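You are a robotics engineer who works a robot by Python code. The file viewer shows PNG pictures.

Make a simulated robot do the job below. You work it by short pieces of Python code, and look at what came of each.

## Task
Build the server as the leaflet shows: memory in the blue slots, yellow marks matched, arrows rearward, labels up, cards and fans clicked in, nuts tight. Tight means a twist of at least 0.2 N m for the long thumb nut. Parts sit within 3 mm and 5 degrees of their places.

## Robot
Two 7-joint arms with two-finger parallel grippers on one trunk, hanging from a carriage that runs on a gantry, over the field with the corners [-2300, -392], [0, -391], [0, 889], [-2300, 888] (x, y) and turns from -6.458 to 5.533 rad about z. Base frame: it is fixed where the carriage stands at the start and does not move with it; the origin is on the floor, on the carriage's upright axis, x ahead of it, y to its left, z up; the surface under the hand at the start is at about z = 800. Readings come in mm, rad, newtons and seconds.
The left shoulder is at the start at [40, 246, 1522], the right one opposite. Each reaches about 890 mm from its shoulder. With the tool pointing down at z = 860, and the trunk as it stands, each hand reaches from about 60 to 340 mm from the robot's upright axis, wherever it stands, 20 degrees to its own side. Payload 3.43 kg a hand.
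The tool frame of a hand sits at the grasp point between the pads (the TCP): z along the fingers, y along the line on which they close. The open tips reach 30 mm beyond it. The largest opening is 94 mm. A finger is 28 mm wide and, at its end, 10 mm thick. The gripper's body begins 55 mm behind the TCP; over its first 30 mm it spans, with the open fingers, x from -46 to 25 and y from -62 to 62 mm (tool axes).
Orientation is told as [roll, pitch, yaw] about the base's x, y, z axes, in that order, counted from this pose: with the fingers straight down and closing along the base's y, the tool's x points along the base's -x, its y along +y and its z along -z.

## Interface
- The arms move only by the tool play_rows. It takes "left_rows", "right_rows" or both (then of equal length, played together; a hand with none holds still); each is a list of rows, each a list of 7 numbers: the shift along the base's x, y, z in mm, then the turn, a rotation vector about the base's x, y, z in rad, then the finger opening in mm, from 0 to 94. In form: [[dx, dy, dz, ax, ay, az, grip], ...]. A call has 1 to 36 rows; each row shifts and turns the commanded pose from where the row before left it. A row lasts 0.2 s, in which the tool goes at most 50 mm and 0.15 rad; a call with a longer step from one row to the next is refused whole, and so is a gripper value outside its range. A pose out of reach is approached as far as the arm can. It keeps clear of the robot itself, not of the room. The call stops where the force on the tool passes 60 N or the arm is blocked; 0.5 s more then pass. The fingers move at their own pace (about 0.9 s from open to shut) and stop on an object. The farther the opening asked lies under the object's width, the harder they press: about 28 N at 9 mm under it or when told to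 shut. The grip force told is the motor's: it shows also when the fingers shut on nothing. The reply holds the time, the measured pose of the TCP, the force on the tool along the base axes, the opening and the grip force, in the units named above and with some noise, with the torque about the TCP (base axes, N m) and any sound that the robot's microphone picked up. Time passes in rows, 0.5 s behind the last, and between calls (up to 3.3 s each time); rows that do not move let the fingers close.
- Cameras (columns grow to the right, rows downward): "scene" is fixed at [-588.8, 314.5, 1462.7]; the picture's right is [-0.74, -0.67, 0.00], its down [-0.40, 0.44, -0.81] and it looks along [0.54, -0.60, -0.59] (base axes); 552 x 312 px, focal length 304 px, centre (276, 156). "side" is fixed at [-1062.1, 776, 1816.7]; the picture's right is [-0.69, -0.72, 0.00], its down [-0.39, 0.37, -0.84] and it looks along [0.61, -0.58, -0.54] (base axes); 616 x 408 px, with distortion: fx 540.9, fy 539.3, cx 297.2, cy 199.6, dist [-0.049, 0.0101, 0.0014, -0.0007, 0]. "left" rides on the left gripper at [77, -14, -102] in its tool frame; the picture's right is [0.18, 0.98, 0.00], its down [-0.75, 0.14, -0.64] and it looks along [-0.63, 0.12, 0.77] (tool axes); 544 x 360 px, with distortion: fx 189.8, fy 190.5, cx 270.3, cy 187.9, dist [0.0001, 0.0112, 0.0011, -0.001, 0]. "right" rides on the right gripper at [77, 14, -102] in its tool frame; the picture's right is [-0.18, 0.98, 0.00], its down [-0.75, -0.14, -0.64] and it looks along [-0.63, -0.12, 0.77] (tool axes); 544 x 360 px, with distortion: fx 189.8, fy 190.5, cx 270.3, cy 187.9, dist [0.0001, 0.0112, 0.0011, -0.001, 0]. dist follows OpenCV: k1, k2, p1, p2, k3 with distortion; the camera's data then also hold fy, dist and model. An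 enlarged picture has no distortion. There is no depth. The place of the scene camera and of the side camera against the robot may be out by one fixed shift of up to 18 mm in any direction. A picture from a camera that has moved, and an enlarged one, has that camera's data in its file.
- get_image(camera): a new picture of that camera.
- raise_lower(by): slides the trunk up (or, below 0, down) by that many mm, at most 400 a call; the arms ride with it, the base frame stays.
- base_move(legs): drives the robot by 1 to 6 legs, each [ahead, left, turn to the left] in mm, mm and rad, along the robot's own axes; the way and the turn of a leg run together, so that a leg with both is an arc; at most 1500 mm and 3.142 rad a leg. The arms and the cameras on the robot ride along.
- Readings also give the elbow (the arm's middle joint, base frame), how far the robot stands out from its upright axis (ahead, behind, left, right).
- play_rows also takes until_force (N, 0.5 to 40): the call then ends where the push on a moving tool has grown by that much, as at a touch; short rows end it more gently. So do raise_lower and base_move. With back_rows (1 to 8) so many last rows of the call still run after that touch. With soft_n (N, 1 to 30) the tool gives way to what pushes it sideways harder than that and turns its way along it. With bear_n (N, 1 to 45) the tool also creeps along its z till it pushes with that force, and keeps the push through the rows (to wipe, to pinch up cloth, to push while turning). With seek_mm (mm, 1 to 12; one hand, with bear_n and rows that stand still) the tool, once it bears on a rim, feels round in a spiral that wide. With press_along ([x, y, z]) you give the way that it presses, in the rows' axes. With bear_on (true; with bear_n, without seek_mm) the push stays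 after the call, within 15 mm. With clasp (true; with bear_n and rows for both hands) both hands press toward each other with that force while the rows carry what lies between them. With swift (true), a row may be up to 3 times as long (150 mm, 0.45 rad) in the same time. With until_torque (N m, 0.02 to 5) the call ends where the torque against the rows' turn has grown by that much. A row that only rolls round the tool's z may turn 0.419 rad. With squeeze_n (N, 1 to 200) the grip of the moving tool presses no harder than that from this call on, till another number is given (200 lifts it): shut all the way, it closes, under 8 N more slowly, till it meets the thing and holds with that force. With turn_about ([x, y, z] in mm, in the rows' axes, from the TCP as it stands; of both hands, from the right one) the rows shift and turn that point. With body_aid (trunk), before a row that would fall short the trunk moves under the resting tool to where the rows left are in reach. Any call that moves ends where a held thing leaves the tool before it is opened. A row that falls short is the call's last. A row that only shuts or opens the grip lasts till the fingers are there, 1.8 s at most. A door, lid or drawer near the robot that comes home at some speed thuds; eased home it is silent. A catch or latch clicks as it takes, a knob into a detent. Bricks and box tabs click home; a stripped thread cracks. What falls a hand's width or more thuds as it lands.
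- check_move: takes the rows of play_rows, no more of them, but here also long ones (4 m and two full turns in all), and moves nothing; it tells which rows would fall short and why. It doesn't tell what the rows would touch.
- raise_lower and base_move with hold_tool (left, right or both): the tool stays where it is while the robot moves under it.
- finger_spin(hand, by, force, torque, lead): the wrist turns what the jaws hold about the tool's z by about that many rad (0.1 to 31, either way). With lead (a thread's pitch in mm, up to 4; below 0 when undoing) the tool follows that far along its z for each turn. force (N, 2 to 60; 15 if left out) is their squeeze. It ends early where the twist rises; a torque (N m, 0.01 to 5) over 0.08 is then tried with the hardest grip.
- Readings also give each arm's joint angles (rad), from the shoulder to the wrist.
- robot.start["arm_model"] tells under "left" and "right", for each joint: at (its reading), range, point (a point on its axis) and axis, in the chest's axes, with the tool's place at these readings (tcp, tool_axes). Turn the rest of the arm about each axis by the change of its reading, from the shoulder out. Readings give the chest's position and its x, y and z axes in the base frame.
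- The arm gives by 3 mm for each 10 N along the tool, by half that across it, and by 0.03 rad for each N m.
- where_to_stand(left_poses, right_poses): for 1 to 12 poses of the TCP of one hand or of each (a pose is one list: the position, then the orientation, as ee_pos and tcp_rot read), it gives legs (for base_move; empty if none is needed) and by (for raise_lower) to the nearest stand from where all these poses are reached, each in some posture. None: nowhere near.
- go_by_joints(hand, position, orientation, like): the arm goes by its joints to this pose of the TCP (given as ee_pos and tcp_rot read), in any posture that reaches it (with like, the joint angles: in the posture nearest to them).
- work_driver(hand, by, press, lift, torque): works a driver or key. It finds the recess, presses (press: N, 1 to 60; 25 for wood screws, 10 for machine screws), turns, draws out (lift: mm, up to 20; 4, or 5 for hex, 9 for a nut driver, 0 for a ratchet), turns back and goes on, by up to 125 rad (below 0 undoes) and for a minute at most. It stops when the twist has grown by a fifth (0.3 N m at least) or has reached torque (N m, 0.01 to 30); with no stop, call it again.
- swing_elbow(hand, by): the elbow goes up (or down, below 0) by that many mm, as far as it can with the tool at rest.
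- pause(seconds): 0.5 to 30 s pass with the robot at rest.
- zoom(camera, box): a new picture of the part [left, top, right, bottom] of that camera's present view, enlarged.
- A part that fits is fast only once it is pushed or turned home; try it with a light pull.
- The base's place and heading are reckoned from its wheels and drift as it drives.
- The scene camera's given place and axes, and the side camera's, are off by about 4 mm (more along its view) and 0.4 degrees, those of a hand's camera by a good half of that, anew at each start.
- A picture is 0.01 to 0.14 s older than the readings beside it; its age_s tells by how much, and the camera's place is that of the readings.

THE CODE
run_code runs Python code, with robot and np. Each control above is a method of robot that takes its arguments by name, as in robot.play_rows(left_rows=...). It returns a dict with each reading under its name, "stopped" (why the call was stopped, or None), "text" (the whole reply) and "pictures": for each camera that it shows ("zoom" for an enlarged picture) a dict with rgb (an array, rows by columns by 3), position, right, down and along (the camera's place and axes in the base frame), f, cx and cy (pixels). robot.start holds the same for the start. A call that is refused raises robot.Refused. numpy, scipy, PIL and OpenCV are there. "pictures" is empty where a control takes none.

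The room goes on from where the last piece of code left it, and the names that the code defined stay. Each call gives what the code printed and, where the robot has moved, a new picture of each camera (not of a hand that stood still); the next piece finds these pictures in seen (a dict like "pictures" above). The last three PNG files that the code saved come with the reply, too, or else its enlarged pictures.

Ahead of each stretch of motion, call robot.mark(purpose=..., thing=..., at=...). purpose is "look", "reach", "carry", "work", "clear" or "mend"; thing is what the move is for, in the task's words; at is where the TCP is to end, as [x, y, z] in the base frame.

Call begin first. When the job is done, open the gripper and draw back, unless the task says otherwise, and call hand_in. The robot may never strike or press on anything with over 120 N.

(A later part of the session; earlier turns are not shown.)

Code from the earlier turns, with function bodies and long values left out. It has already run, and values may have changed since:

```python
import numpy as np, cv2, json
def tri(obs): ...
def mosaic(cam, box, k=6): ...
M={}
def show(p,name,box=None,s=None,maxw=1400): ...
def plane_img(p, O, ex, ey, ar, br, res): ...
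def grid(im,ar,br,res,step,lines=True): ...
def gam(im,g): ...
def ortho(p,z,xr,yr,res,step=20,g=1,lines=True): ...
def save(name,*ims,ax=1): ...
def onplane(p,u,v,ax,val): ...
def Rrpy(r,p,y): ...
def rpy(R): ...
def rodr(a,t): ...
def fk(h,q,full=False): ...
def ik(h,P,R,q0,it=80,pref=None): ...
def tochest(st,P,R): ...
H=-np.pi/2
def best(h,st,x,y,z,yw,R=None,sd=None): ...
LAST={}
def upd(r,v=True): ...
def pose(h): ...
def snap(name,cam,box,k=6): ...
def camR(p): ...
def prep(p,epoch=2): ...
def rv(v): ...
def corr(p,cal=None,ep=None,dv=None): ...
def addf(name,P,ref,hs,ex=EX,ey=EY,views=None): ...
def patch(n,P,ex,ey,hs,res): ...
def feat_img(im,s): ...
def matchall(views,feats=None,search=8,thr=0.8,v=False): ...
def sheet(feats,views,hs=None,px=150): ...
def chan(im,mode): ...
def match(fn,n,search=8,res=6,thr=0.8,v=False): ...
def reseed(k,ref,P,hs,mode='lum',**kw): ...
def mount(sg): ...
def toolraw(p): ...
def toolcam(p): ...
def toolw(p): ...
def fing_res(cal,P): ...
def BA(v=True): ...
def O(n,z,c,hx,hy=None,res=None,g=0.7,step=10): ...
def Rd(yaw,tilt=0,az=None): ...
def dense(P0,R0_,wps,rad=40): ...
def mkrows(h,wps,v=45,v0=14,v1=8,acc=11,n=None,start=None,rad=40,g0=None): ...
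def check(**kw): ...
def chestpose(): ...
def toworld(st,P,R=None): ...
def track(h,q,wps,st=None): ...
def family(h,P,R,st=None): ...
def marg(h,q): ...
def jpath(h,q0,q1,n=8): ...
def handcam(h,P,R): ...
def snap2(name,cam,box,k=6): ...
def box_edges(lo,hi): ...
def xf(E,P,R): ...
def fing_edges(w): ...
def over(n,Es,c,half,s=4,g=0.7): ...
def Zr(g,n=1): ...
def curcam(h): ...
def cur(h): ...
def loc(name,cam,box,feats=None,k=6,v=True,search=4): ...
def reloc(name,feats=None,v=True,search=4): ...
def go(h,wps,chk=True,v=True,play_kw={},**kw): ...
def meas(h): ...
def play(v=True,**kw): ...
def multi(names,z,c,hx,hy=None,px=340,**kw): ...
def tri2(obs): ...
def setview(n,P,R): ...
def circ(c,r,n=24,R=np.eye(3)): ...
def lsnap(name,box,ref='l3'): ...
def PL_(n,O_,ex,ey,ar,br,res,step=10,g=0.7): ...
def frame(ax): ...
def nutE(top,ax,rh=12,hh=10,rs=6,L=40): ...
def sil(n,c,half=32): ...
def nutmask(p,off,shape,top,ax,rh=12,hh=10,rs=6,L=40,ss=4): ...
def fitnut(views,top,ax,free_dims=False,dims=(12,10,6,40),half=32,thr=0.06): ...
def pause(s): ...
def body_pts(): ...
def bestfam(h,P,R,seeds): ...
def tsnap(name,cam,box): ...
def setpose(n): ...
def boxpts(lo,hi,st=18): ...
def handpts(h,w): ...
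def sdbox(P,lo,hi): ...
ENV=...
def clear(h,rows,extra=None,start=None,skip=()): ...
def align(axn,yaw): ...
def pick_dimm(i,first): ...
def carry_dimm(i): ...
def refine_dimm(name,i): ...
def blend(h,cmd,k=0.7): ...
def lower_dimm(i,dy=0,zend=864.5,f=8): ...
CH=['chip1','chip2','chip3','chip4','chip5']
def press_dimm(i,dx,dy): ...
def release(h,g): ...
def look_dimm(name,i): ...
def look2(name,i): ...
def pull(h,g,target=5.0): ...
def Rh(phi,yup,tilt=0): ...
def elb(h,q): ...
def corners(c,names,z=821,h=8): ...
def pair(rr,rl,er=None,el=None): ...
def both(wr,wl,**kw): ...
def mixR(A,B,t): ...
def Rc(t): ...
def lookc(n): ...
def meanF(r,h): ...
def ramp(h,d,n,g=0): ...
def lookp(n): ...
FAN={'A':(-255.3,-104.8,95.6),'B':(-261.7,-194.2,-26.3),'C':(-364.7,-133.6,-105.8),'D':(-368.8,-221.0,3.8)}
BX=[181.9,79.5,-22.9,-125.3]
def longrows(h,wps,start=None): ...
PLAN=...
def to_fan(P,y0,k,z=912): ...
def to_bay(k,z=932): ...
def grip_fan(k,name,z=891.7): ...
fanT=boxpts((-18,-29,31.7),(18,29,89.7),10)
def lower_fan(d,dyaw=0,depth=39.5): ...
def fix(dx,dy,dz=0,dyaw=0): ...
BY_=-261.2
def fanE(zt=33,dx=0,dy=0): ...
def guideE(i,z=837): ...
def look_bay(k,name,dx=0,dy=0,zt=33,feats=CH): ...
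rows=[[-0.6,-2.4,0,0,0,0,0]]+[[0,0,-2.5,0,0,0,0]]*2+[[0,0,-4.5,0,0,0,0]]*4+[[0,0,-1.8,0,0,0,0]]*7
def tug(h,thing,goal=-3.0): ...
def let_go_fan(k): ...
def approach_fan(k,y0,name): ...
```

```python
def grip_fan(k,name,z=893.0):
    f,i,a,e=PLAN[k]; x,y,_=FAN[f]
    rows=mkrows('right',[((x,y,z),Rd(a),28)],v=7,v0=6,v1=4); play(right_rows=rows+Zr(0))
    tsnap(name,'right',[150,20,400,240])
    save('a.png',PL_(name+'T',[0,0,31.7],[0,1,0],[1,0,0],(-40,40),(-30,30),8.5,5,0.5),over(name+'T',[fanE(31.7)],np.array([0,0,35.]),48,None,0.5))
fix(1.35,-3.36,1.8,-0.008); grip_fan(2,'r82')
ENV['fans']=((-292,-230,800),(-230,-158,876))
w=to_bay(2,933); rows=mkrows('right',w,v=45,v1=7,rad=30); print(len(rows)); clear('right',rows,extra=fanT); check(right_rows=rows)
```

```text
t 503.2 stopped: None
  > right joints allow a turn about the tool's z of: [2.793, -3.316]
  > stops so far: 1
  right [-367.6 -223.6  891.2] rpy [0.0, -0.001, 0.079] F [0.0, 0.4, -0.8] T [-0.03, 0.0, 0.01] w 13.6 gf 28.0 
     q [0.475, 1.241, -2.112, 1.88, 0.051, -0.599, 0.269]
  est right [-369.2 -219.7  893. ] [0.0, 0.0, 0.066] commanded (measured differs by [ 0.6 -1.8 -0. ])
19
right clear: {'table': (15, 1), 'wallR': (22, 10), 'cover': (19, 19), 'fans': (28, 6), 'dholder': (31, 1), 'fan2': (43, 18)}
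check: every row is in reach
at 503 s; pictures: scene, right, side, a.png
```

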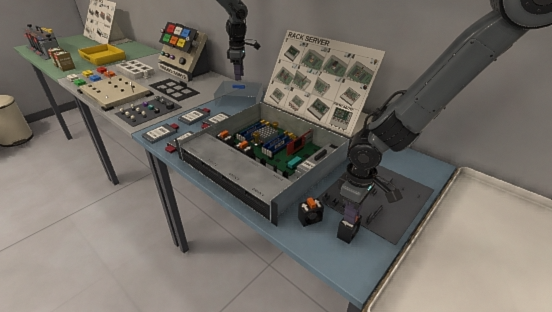

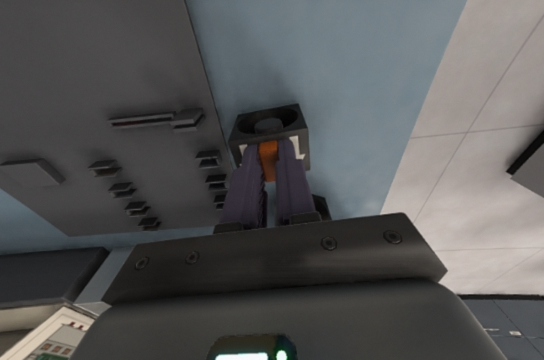

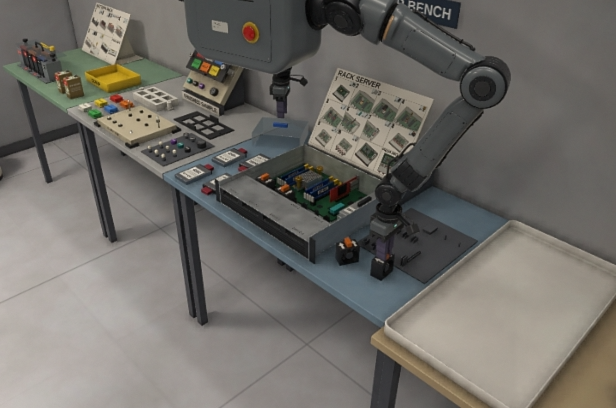

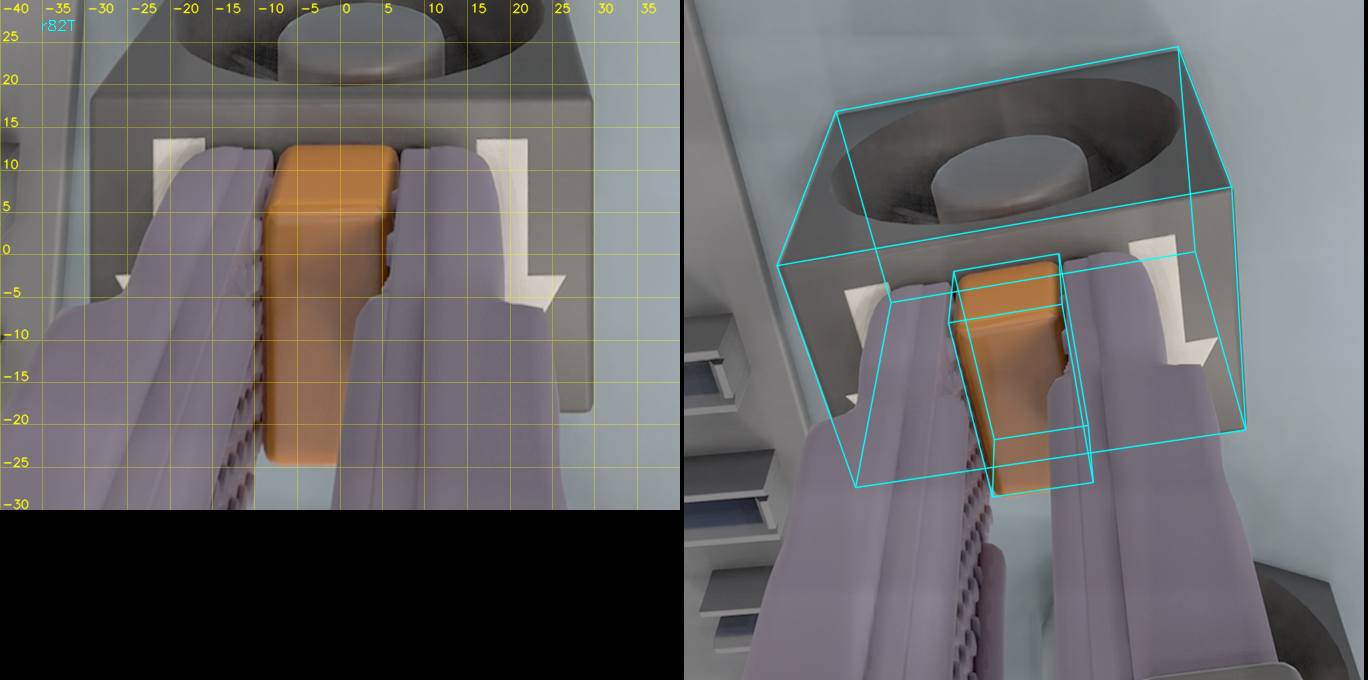

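```python
robot.mark(purpose='carry',thing='fan 3',at=[BX[2],BY_,895.7])
play(right_rows=rows); look_bay(2,'r83',0,0.2,31.7)
```

```text
t 509.8 stopped: None
  > right joints allow a turn about the tool's z of: [3.316, -6.283]
  > stops so far: 1
  right [ -21.6 -263.1  930.1] rpy [0.0, -0.002, -1.558] F [-0.1, 0.4, -1.4] T [-0.01, 0.0, 0.0] w 13.6 gf 27.8 
     q [-0.154, 0.407, -0.937, 1.857, -0.658, -1.4, 1.836]
  est right [ -22.9 -261.2  933. ] [0.0, 0.0, -1.571] commanded (measured differs by [-0.2  1.3 -0.7])
r83 dv [ 0.09 -0.1   0.1  -0.5   0.83 -1.34] [('chip5', 0.02)]
r83 tool [ -22.33 -264.58  930.62] rpy mrad [    0.93    -3.09 -1558.23] raw [ -22.24 -264.45  930.48] ee [ -21.6 -263.1  930.1]
fan bottom [ -22.05 -264.86  839.92] bay -22.9 -261.2
at 510 s; pictures: scene, right, side, a.png
```

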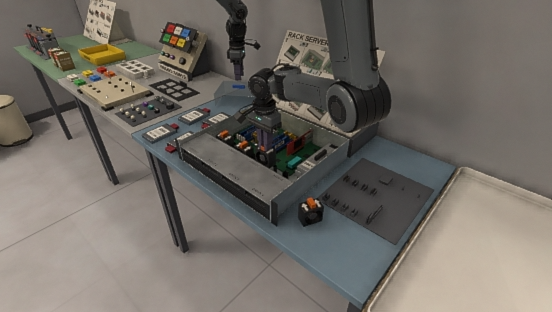

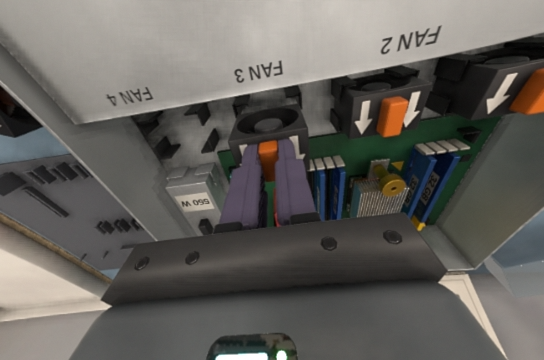

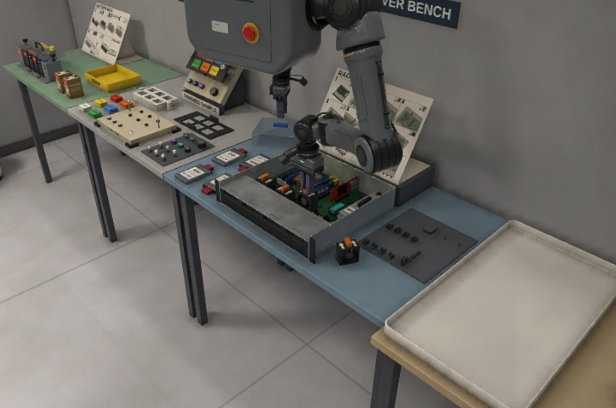

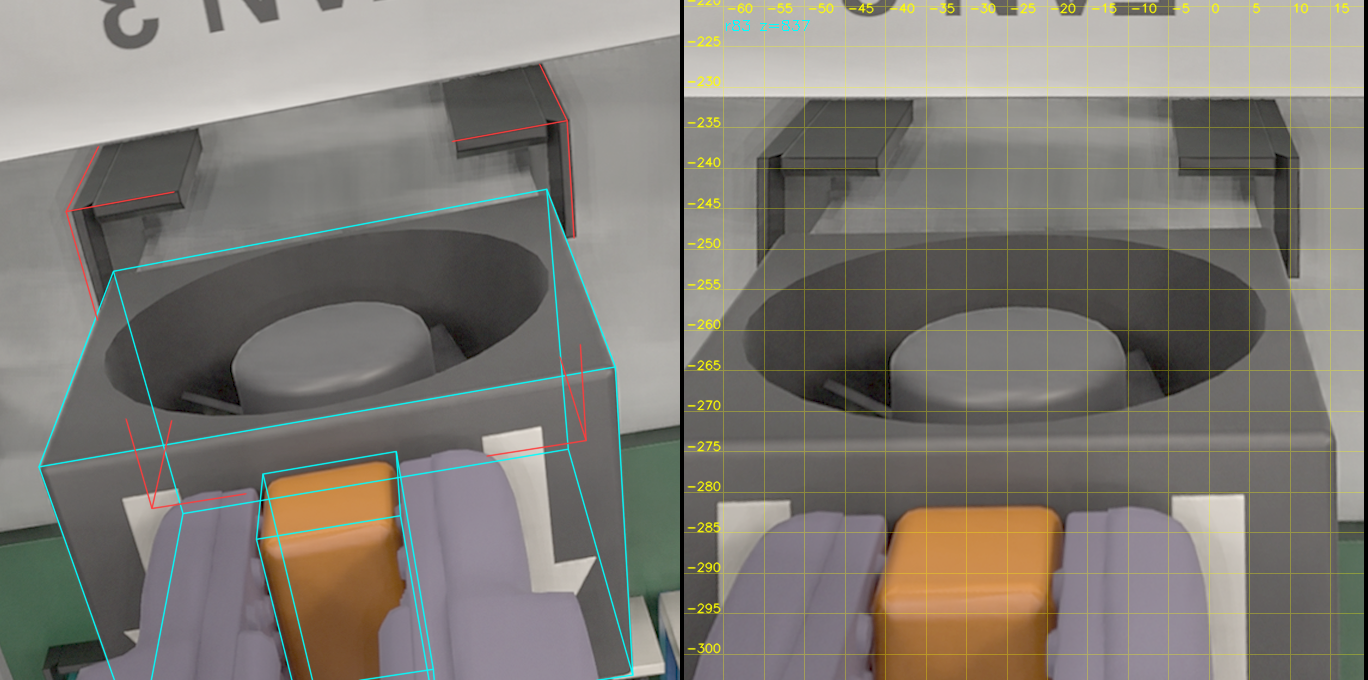

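```python
def lower_fan(d,dyaw,depth):
    rows=[[d[0],d[1],0,0,0,dyaw,0]]+[[0,0,-2.5,0,0,0,0]]*4+[[0,0,-4.5,0,0,0,0]]*4; n=int(np.ceil((depth-28)/1.8)); rows+=[[0,0,-(depth-28)/n,0,0,0,0]]*n
    return play(right_rows=rows,until_force=9)
r=lower_fan((-0.5,4.0),-0.012,35+6)
look_bay(2,'r84',0,0.2,31.7)
```

```text
t 513.8 stopped: stopped in row 17 (right hand): the force on the tool changed by as much as was asked; the commanded pose now lies on the row's line, as far along as the tool got
  > right joints allow a turn about the tool's z of: [3.142, -6.283]
  > heard: snap
  > stops so far: 1
  > stopped in row 17 (right hand): the force on the tool changed by as much as was asked; the commanded pose now lies on the row's line, as far along as the tool got
  right [ -22.1 -261.5  893.9] rpy [0.0, -0.003, -1.572] F [2.7, 0.1, -1.4] T [-0.06, 0.06, -0.2] w 13.6 gf 27.8 
     q [-0.061, 0.433, -1.086, 1.745, -0.531, -1.292, 1.85]
  est right [ -23.08 -262.54  894.76] [0.0, -0.003, -1.573] measured
r84 dv [ 0.57  0.24 -0.53 -0.48  0.23  0.57] []
r84 tool [ -22.65 -261.79  894.46] rpy mrad [    0.23    -2.52 -1572.57] raw [ -23.23 -261.98  894.95] ee [ -22.1 -261.5  893.9]
fan bottom [ -22.43 -262.02  803.77] bay -22.9 -261.2
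at 514 s; pictures: scene, right, side, a.png
```

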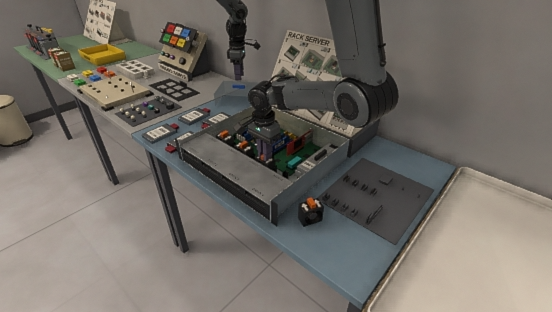

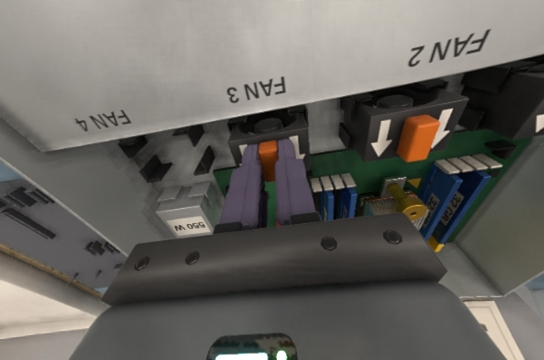

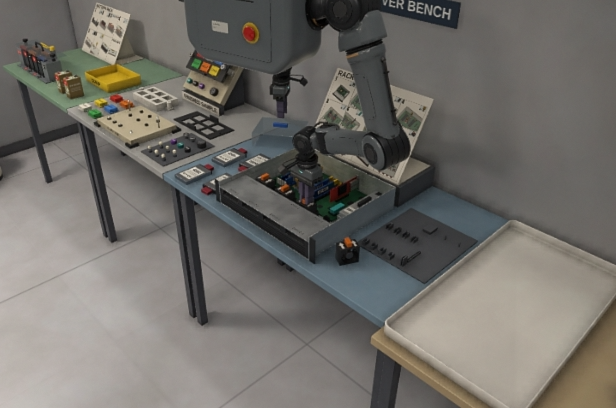

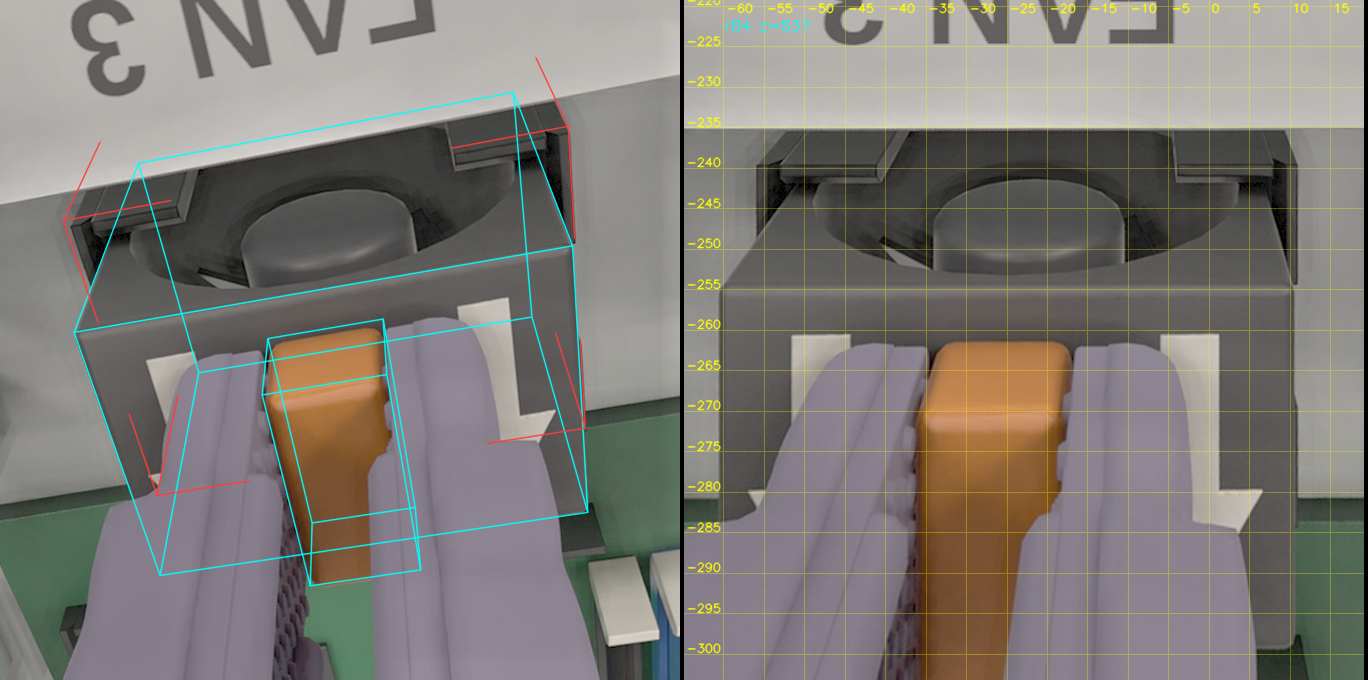

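```python
if tug('right','fan 3'):
    let_go_fan(2); approach_fan(3,H,'r85')
```

```text
pull [ 2.1  -2.65 -3.63] rose 0.0 []
t 515.5 stopped: None
  > right joints allow a turn about the tool's z of: [3.142, -6.283]
  > stops so far: 1
  right [ -23.1 -259.   895.7] rpy [0.0, -0.003, -1.574] F [-0.6, -0.1, -0.3] T [0.0, -0.01, -0.01] w 30.4 gf 0.1 
     q [-0.061, 0.436, -1.089, 1.747, -0.527, -1.292, 1.852]
  est right [ -22.65 -261.79  894.16] [0.0, -0.003, -1.573] commanded (measured differs by [-0.4  1.4  1.5])
right clear: {'wallR': (32, 9), 'cover': (24, 1), 'fans': (8, 14), 'fan3': (-1, 1)}
t 518.7 stopped: None
  > right joints allow a turn about the tool's z of: [4.014, -4.189]
  > stops so far: 1
  right [-262.3 -192.5  914.5] rpy [0.004, -0.002, -0.456] F [-0.9, 0.7, 0.8] T [0.01, 0.02, 0.0] w 34.3 gf 0.1 
     q [0.065, 1.131, -1.641, 2.039, -0.005, -0.904, 0.698]
  est right [-262.4 -193.   914. ] [0.0, 0.0, -0.459] commanded (measured differs by [ 0.7 -1.5  0. ])
at 519 s; pictures: scene, right, side, a.png
```

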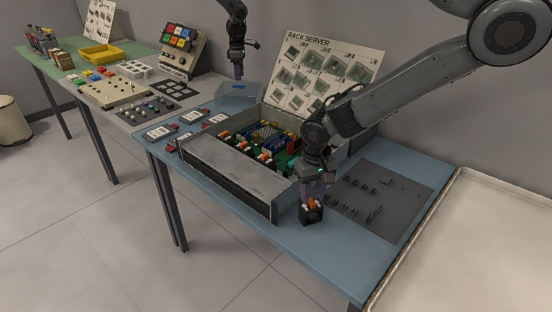

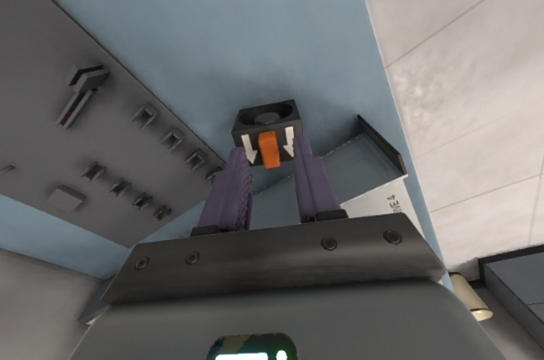

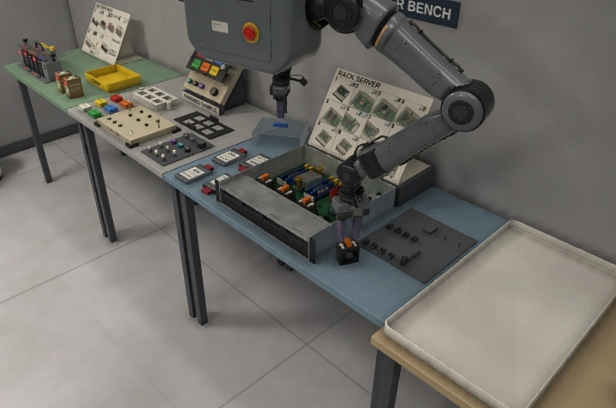

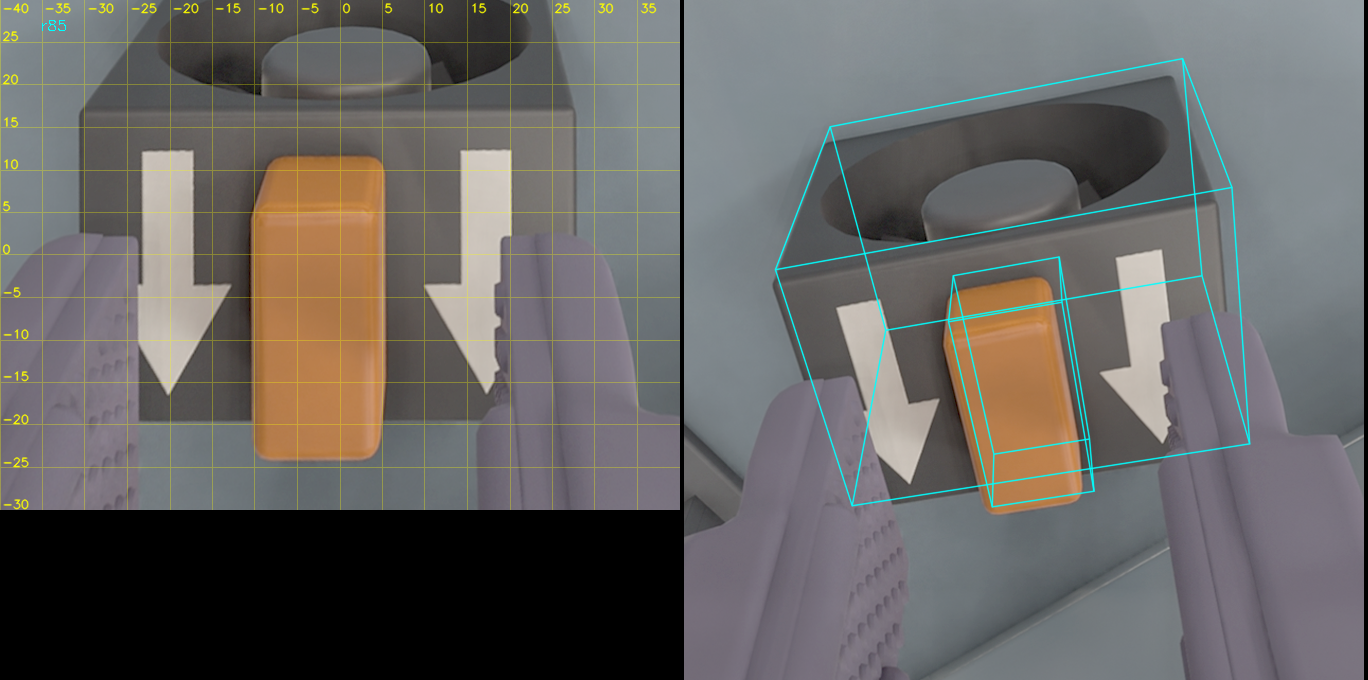

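```python
fix(-2.3,-1.6,2.0,-0.002); grip_fan(3,'r86'); ENV.pop('fans')
w=to_bay(3,934); rows=mkrows('right',w,v=45,v1=7,rad=25); print(len(rows)); clear('right',rows,extra=fanT); check(right_rows=rows)
```

```text
t 520.4 stopped: None
  > right joints allow a turn about the tool's z of: [4.014, -4.189]
  > stops so far: 1
  right [-262.  -193.   892.4] rpy [0.004, -0.002, -0.456] F [0.4, 0.8, -0.4] T [0.05, 0.0, 0.02] w 13.5 gf 27.7 
     q [0.061, 1.086, -1.634, 1.962, -0.01, -0.871, 0.702]
  est right [-262.4 -193.   893. ] [0.0, 0.0, -0.459] commanded (measured differs by [-1.3  2.3  0.3])
16
right clear: {'table': (14, 1), 'wallR': (19, 7), 'cover': (19, 15), 'psu': (40, 16), 'fan3': (43, 14)}
check: every row is in reach
at 520 s; pictures: scene, right, side, a.png
```

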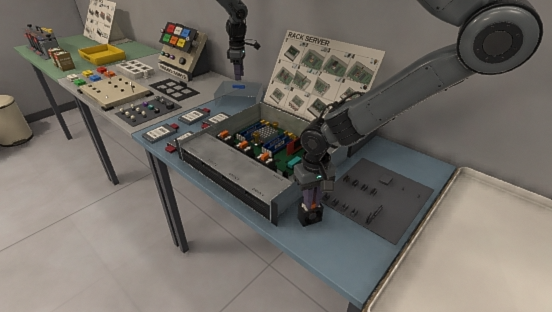

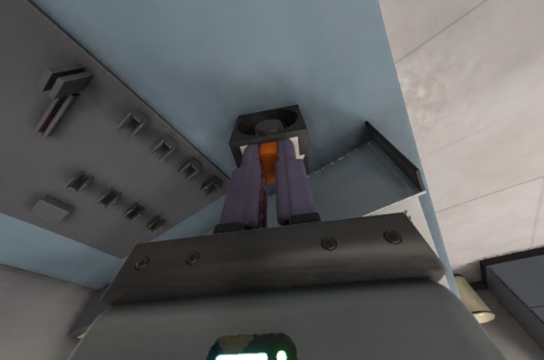

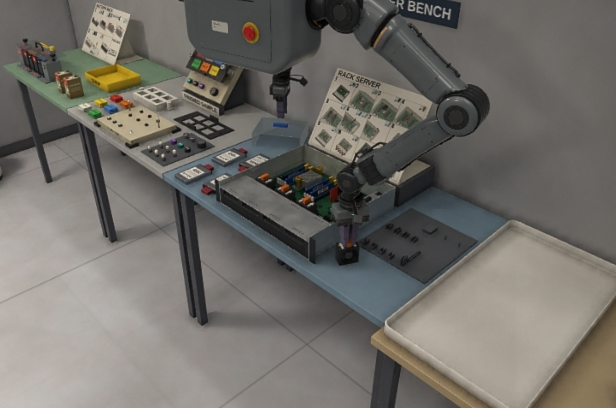

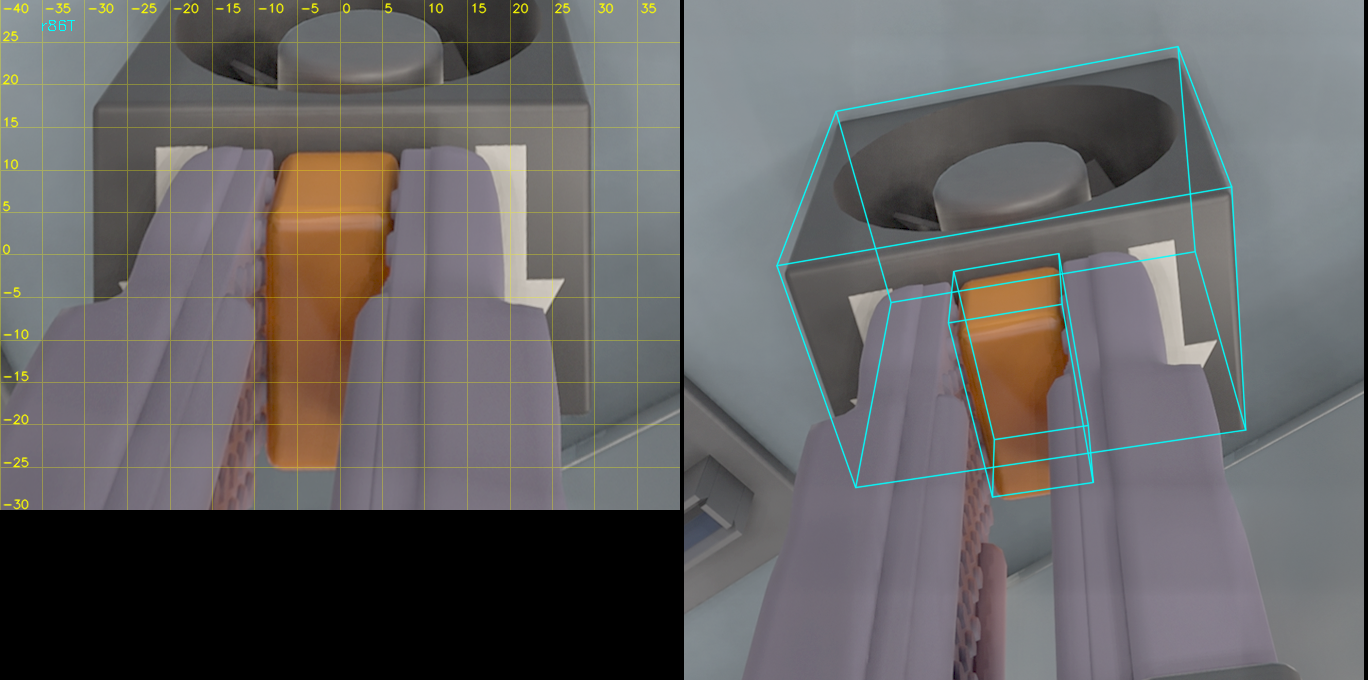

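```python
robot.mark(purpose='carry',thing='fan 4',at=[BX[3],BY_+1.5,897.5])
w=to_bay(3,935); w[-1]=((BX[3],BY_+2,935),Rd(H)); w[-2]=((BX[3]+2,BY_+1,1002),Rd(H))
rows=mkrows('right',w,v=45,v1=7,rad=25); c=check(right_rows=rows)
play(right_rows=rows); look_bay(3,'r87',-1.5,0.1,33.5)
```

```text
check: every row is in reach
t 524.1 stopped: None
  > right joints allow a turn about the tool's z of: [3.316, -6.283]
  > stops so far: 1
  right [-123.9 -258.2  934.4] rpy [0.0, 0.0, -1.572] F [-0.5, -0.2, -1.3] T [-0.03, 0.02, -0.01] w 13.5 gf 28.3 
     q [0.279, 0.77, -1.454, 1.998, -0.88, -1.096, 2.513]
  est right [-125.3 -259.2  935. ] [0.0, 0.0, -1.571] commanded (measured differs by [ 0.2  0.3 -0.7])
r87 dv [ 0.23  0.51  1.09 -1.14  2.62  1.08] [('chip3', 0.06), ('chip4', 0.04)]
r87 tool [-125.52 -259.3   933.93] rpy mrad [    1.7      0.38 -1573.74] raw [-125.57 -259.69  932.72] ee [-123.9 -258.2  934.4]
fan bottom [-125.26 -260.77  841.43] bay -125.3 -261.2
at 524 s; pictures: scene, right, side, a.png
```

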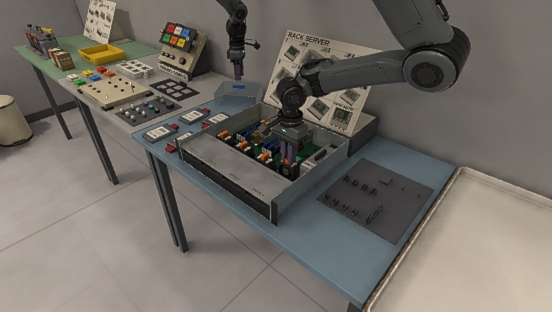

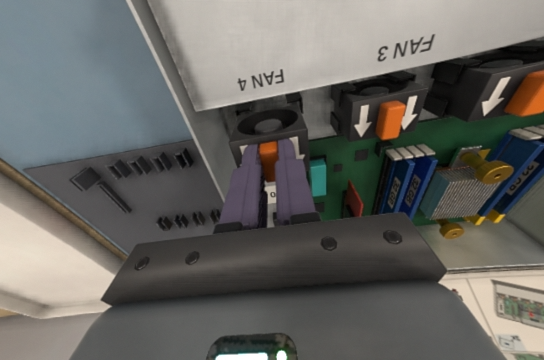

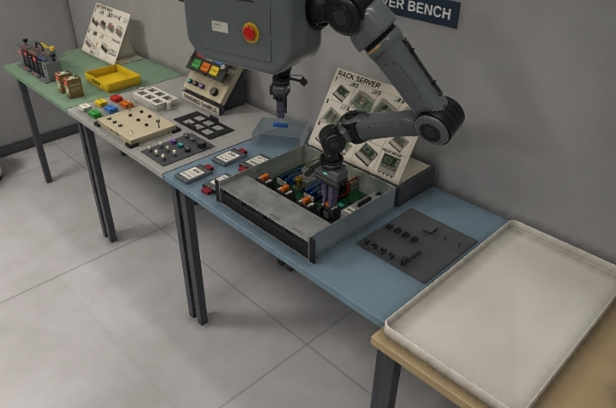

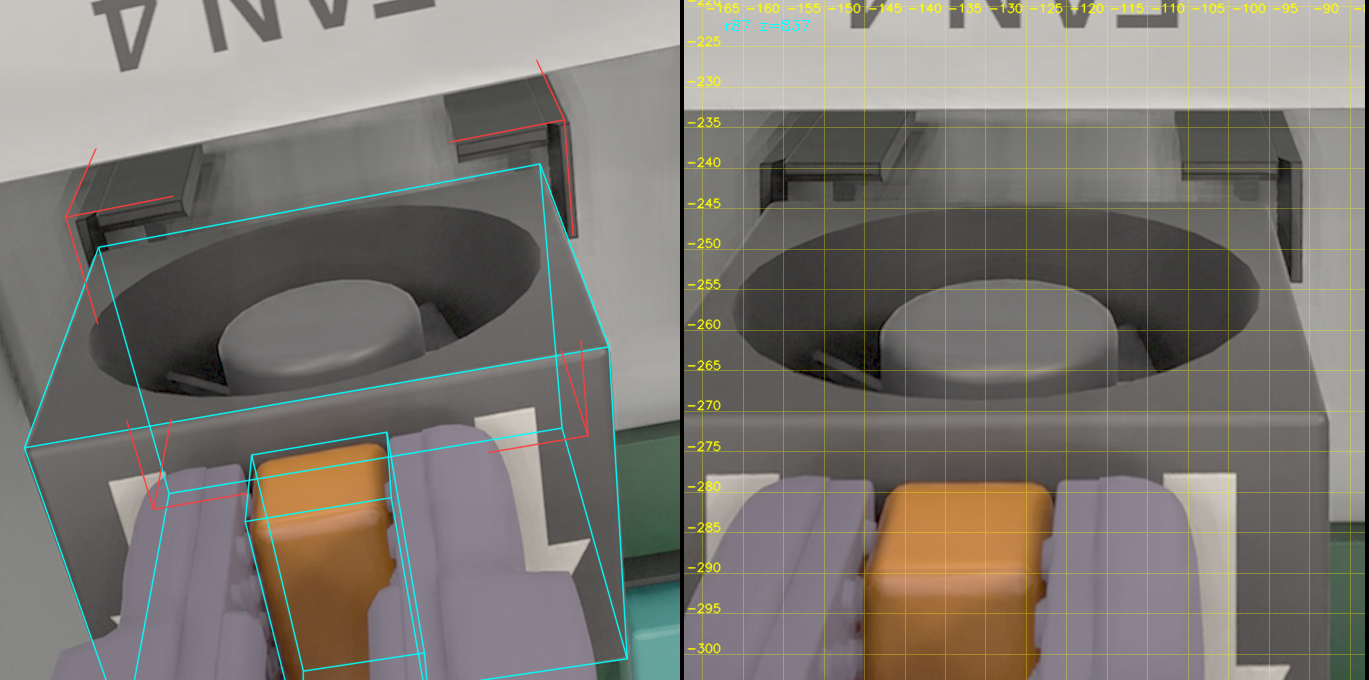

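```python
r=lower_fan((0.7,-0.4),0.002,36.5+6)
look_bay(3,'r88',-1.5,0.1,33.5)
if 'snap' in r['text']: print(tug('right','fan 4'))
```

```text
t 528.2 stopped: stopped in row 18 (right hand): the force on the tool changed by as much as was asked; the commanded pose now lies on the row's line, as far along as the tool got
  > right joints allow a turn about the tool's z of: [3.142, -6.109]
  > heard: snap
  > stops so far: 1
  > stopped in row 18 (right hand): the force on the tool changed by as much as was asked; the commanded pose now lies on the row's line, as far along as the tool got
  right [-124.1 -260.   896.9] rpy [0.001, -0.001, -1.563] F [-0.5, 0.8, -0.7] T [-0.09, -0.03, -0.01] w 13.5 gf 27.6 
     q [0.295, 0.744, -1.538, 1.88, -0.663, -1.044, 2.34]
  est right [-124.66 -260.2   896.95] [0.001, -0.001, -1.564] measured
r88 dv [-0.88 -0.24  0.46 -0.15  0.35  0.64] [('chip3', 0.06), ('chip4', 0.04)]
r88 tool [-124.53 -259.94  896.74] rpy mrad [    0.61    -1.12 -1564.44] raw [-123.66 -259.68  896.26] ee [-124.1 -260.   896.9]
fan bottom [-124.36 -261.54  804.24] bay -125.3 -261.2
  pull [-2.38  0.93 -3.8 ] rose 0.0 []
True
at 529 s; pictures: scene, right, side, a.png
```

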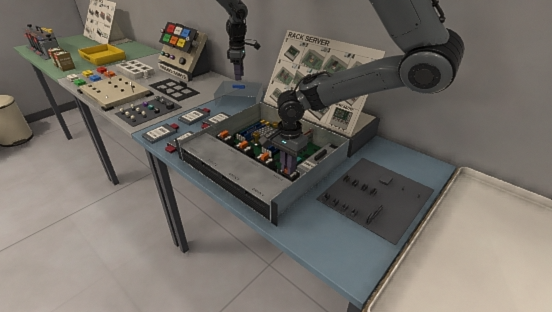

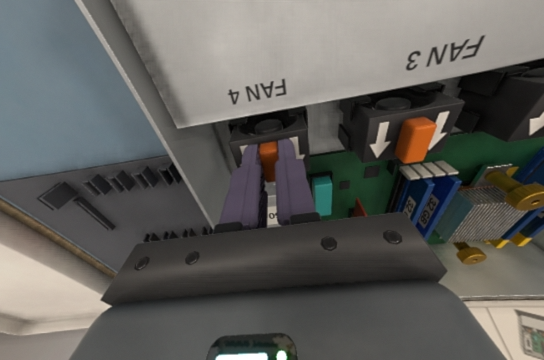

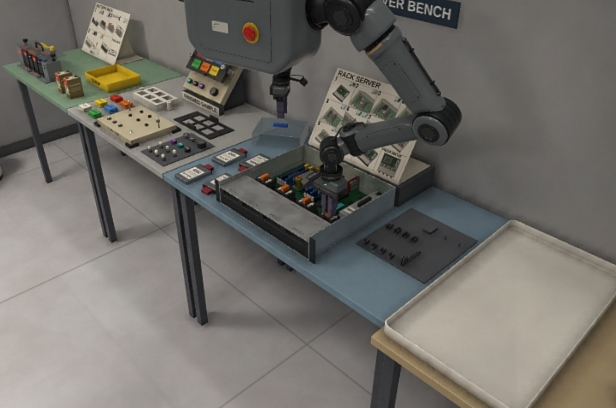

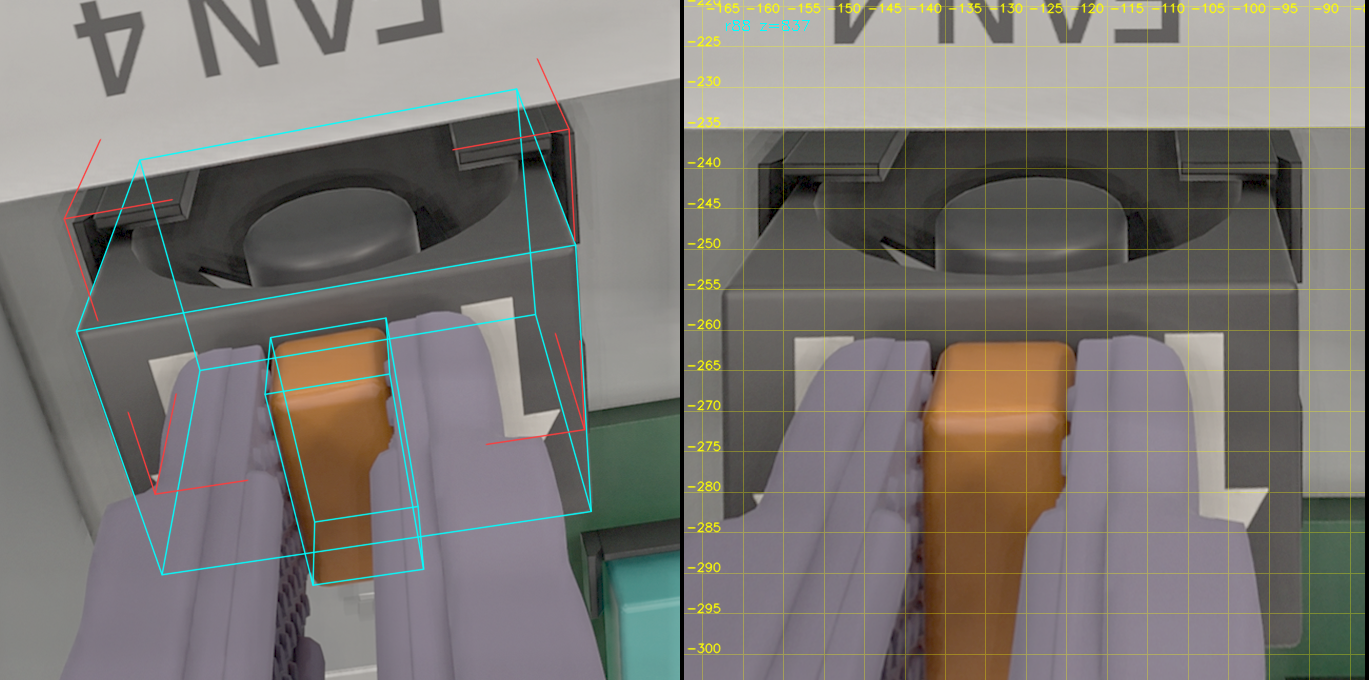

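```python
snap2('sc88','scene',[170,130,290,230]); snap2('sd88','side',[205,165,325,270])
show(M['sc88'],'a.png',s=1.8); show(M['r72w'],'b.png',maxw=1300)
save('c.png',PL_('sc88',[0,-110,0],[1,0,0],[0,0,1],(-210,265),(800,895),2.8,10,0.45),PL_('sd88',[0,-110,0],[1,0,0],[0,0,1],(-210,265),(800,895),2.8,10,0.45),PL_('r72w',[0,-110,0],[1,0,0],[0,0,1],(-210,265),(800,895),2.8,10,0.45),ax=0)
```

```text
a.png scale 1.8 (1082, 1298, 3)
b.png scale 0.8748317631224765 (836, 1300, 3)
at 529 s; pictures: a.png, b.png, c.png
```

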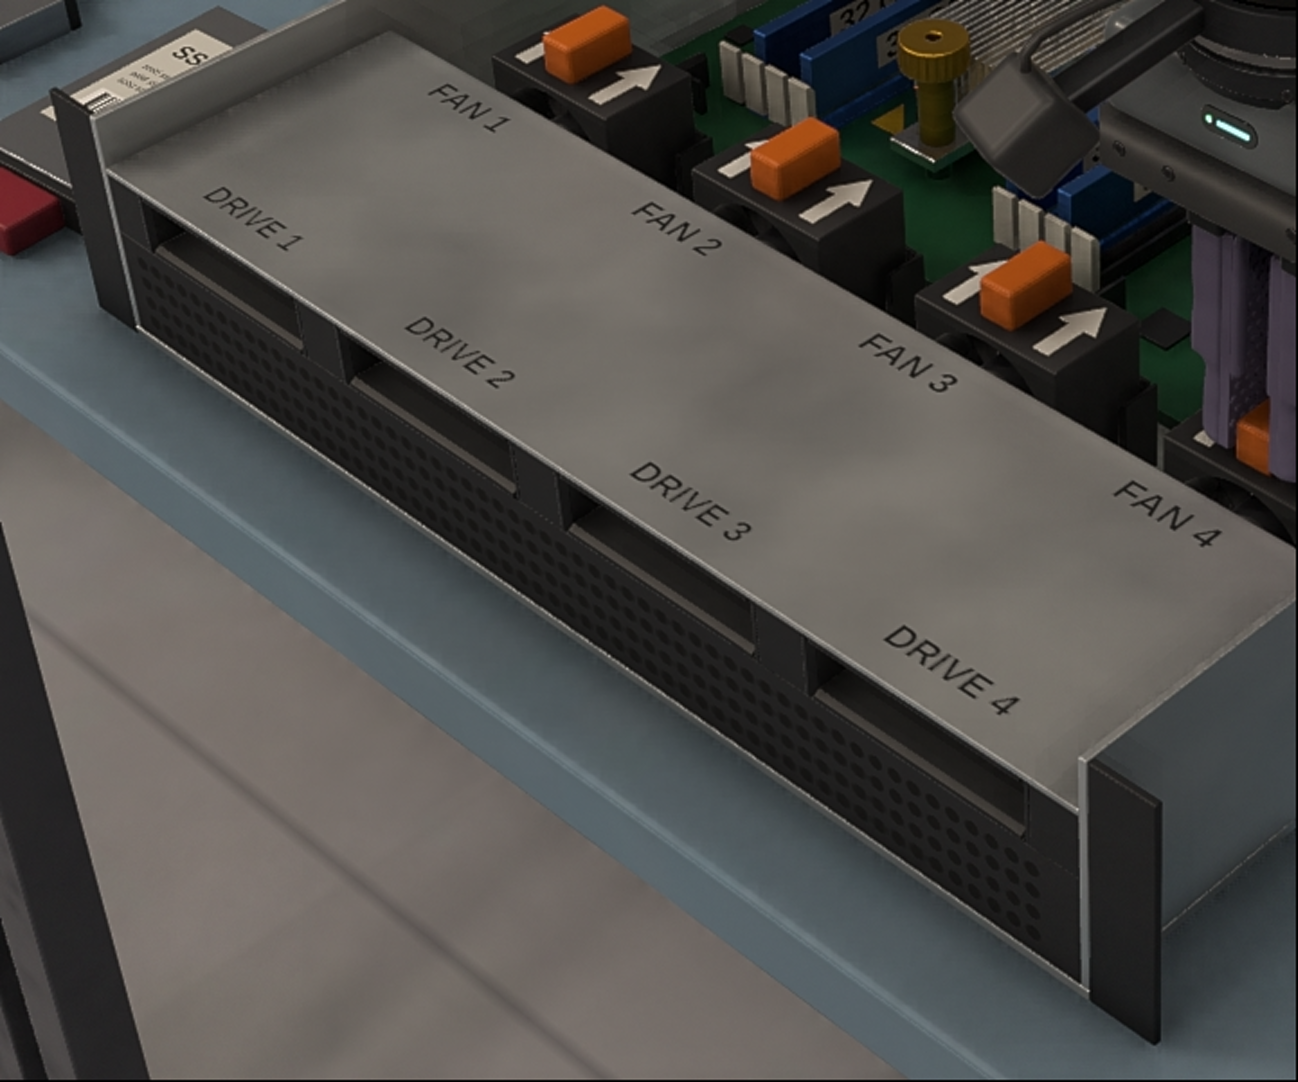

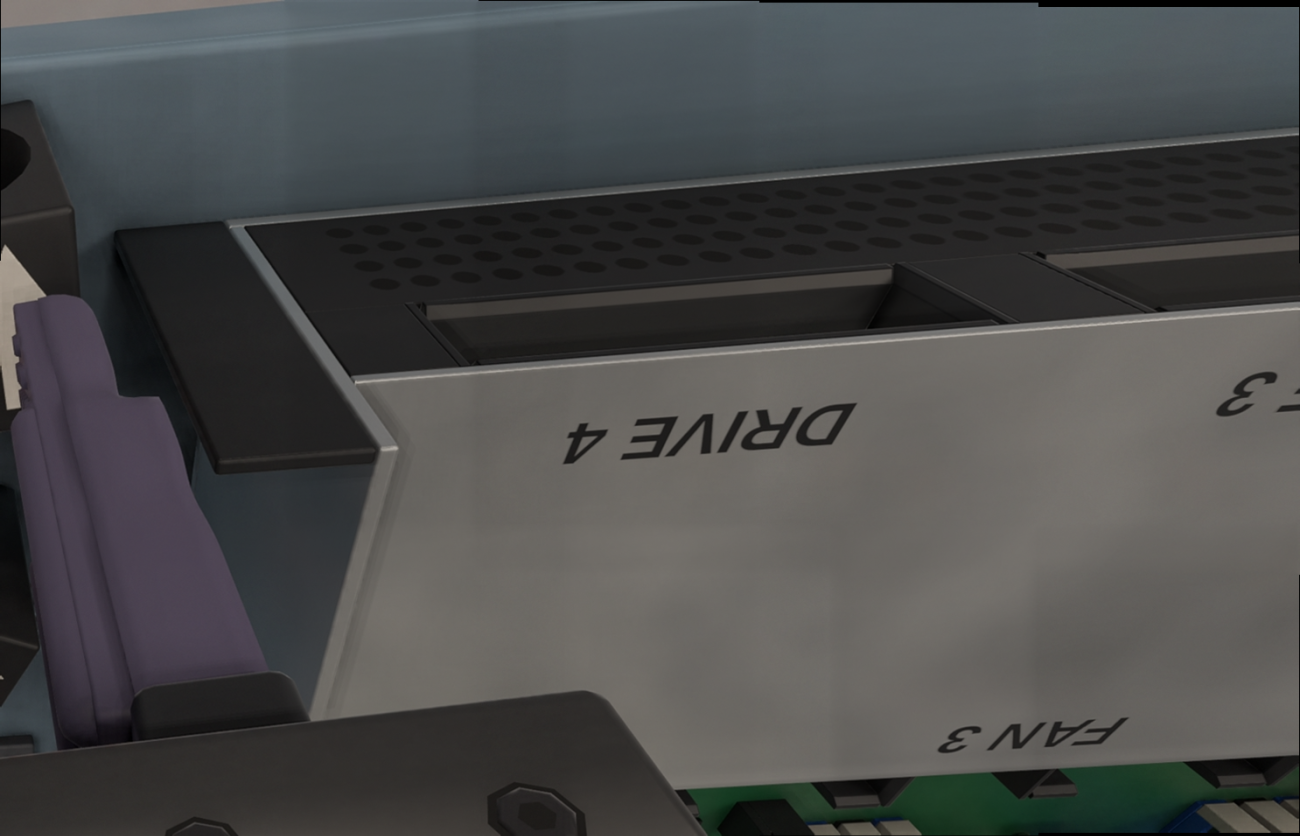

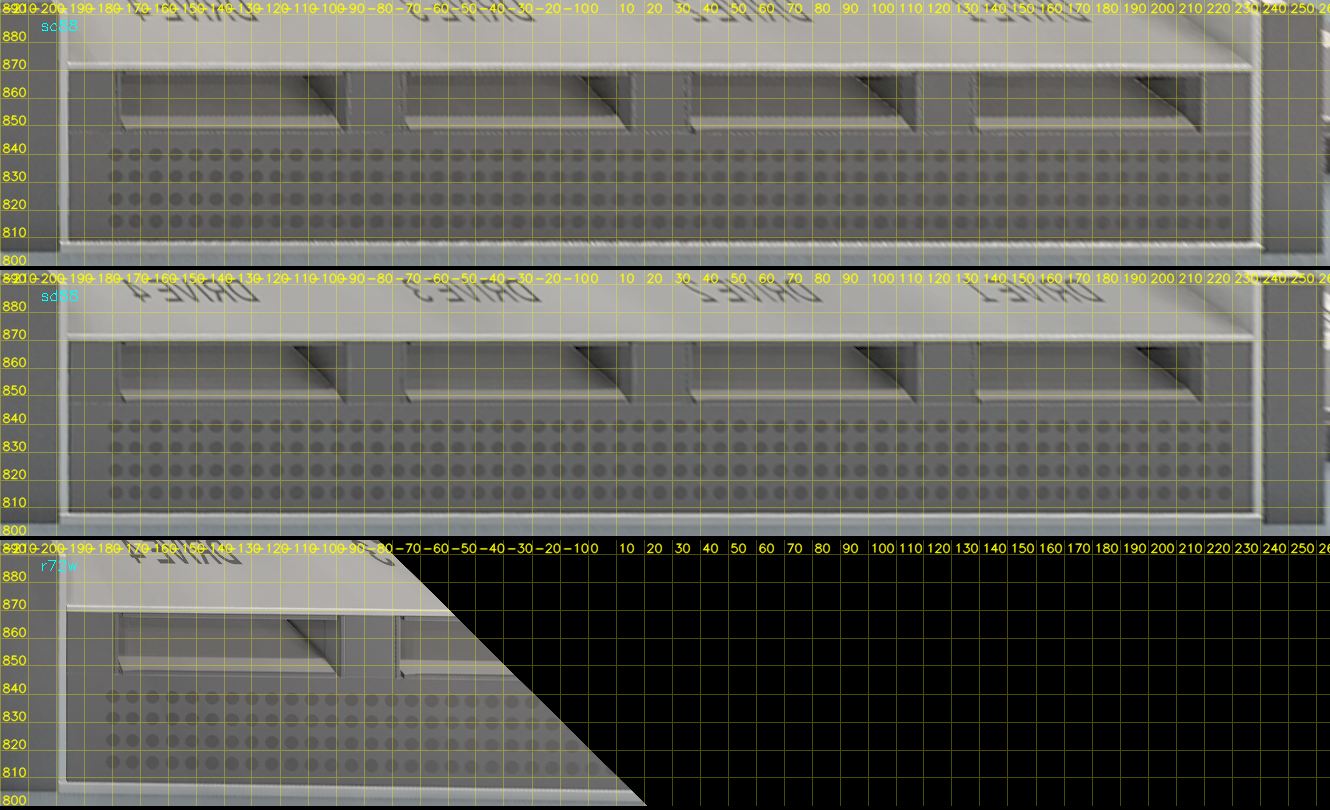

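```python
eb=np.array([np.cos(0.61),np.sin(0.61),0]); fb=np.array([-np.sin(0.61),np.cos(0.61),0]); B0=np.array([445,-580,0.])
save('a.png',*[PL_(n,B0+[0,0,868],eb,fb,(-115,115),(-100,100),2.9,10,0.6) for n in('l67','sc67')])
save('b.png',*[PL_(n,B0+[0,0,868],eb,fb,(-115,115),(-100,100),2.9,10,0.6) for n in('r0','sd67')])
save('c.png',multi(['r2','l2','r49'],822,(10,-325),18,18,px=330,g=0.45,step=5),multi(['r2','l2','l66'],822,(10,-473),18,18,px=330,g=0.45,step=5),multi(['r2','l2','r36'],822,(197,-325),18,18,px=330,g=0.45,step=5),multi(['r2','l2','l25'],822,(197,-473),18,18,px=330,g=0.45,step=5),ax=0)
```

```text
at 529 s; pictures: a.png, b.png, c.png
```

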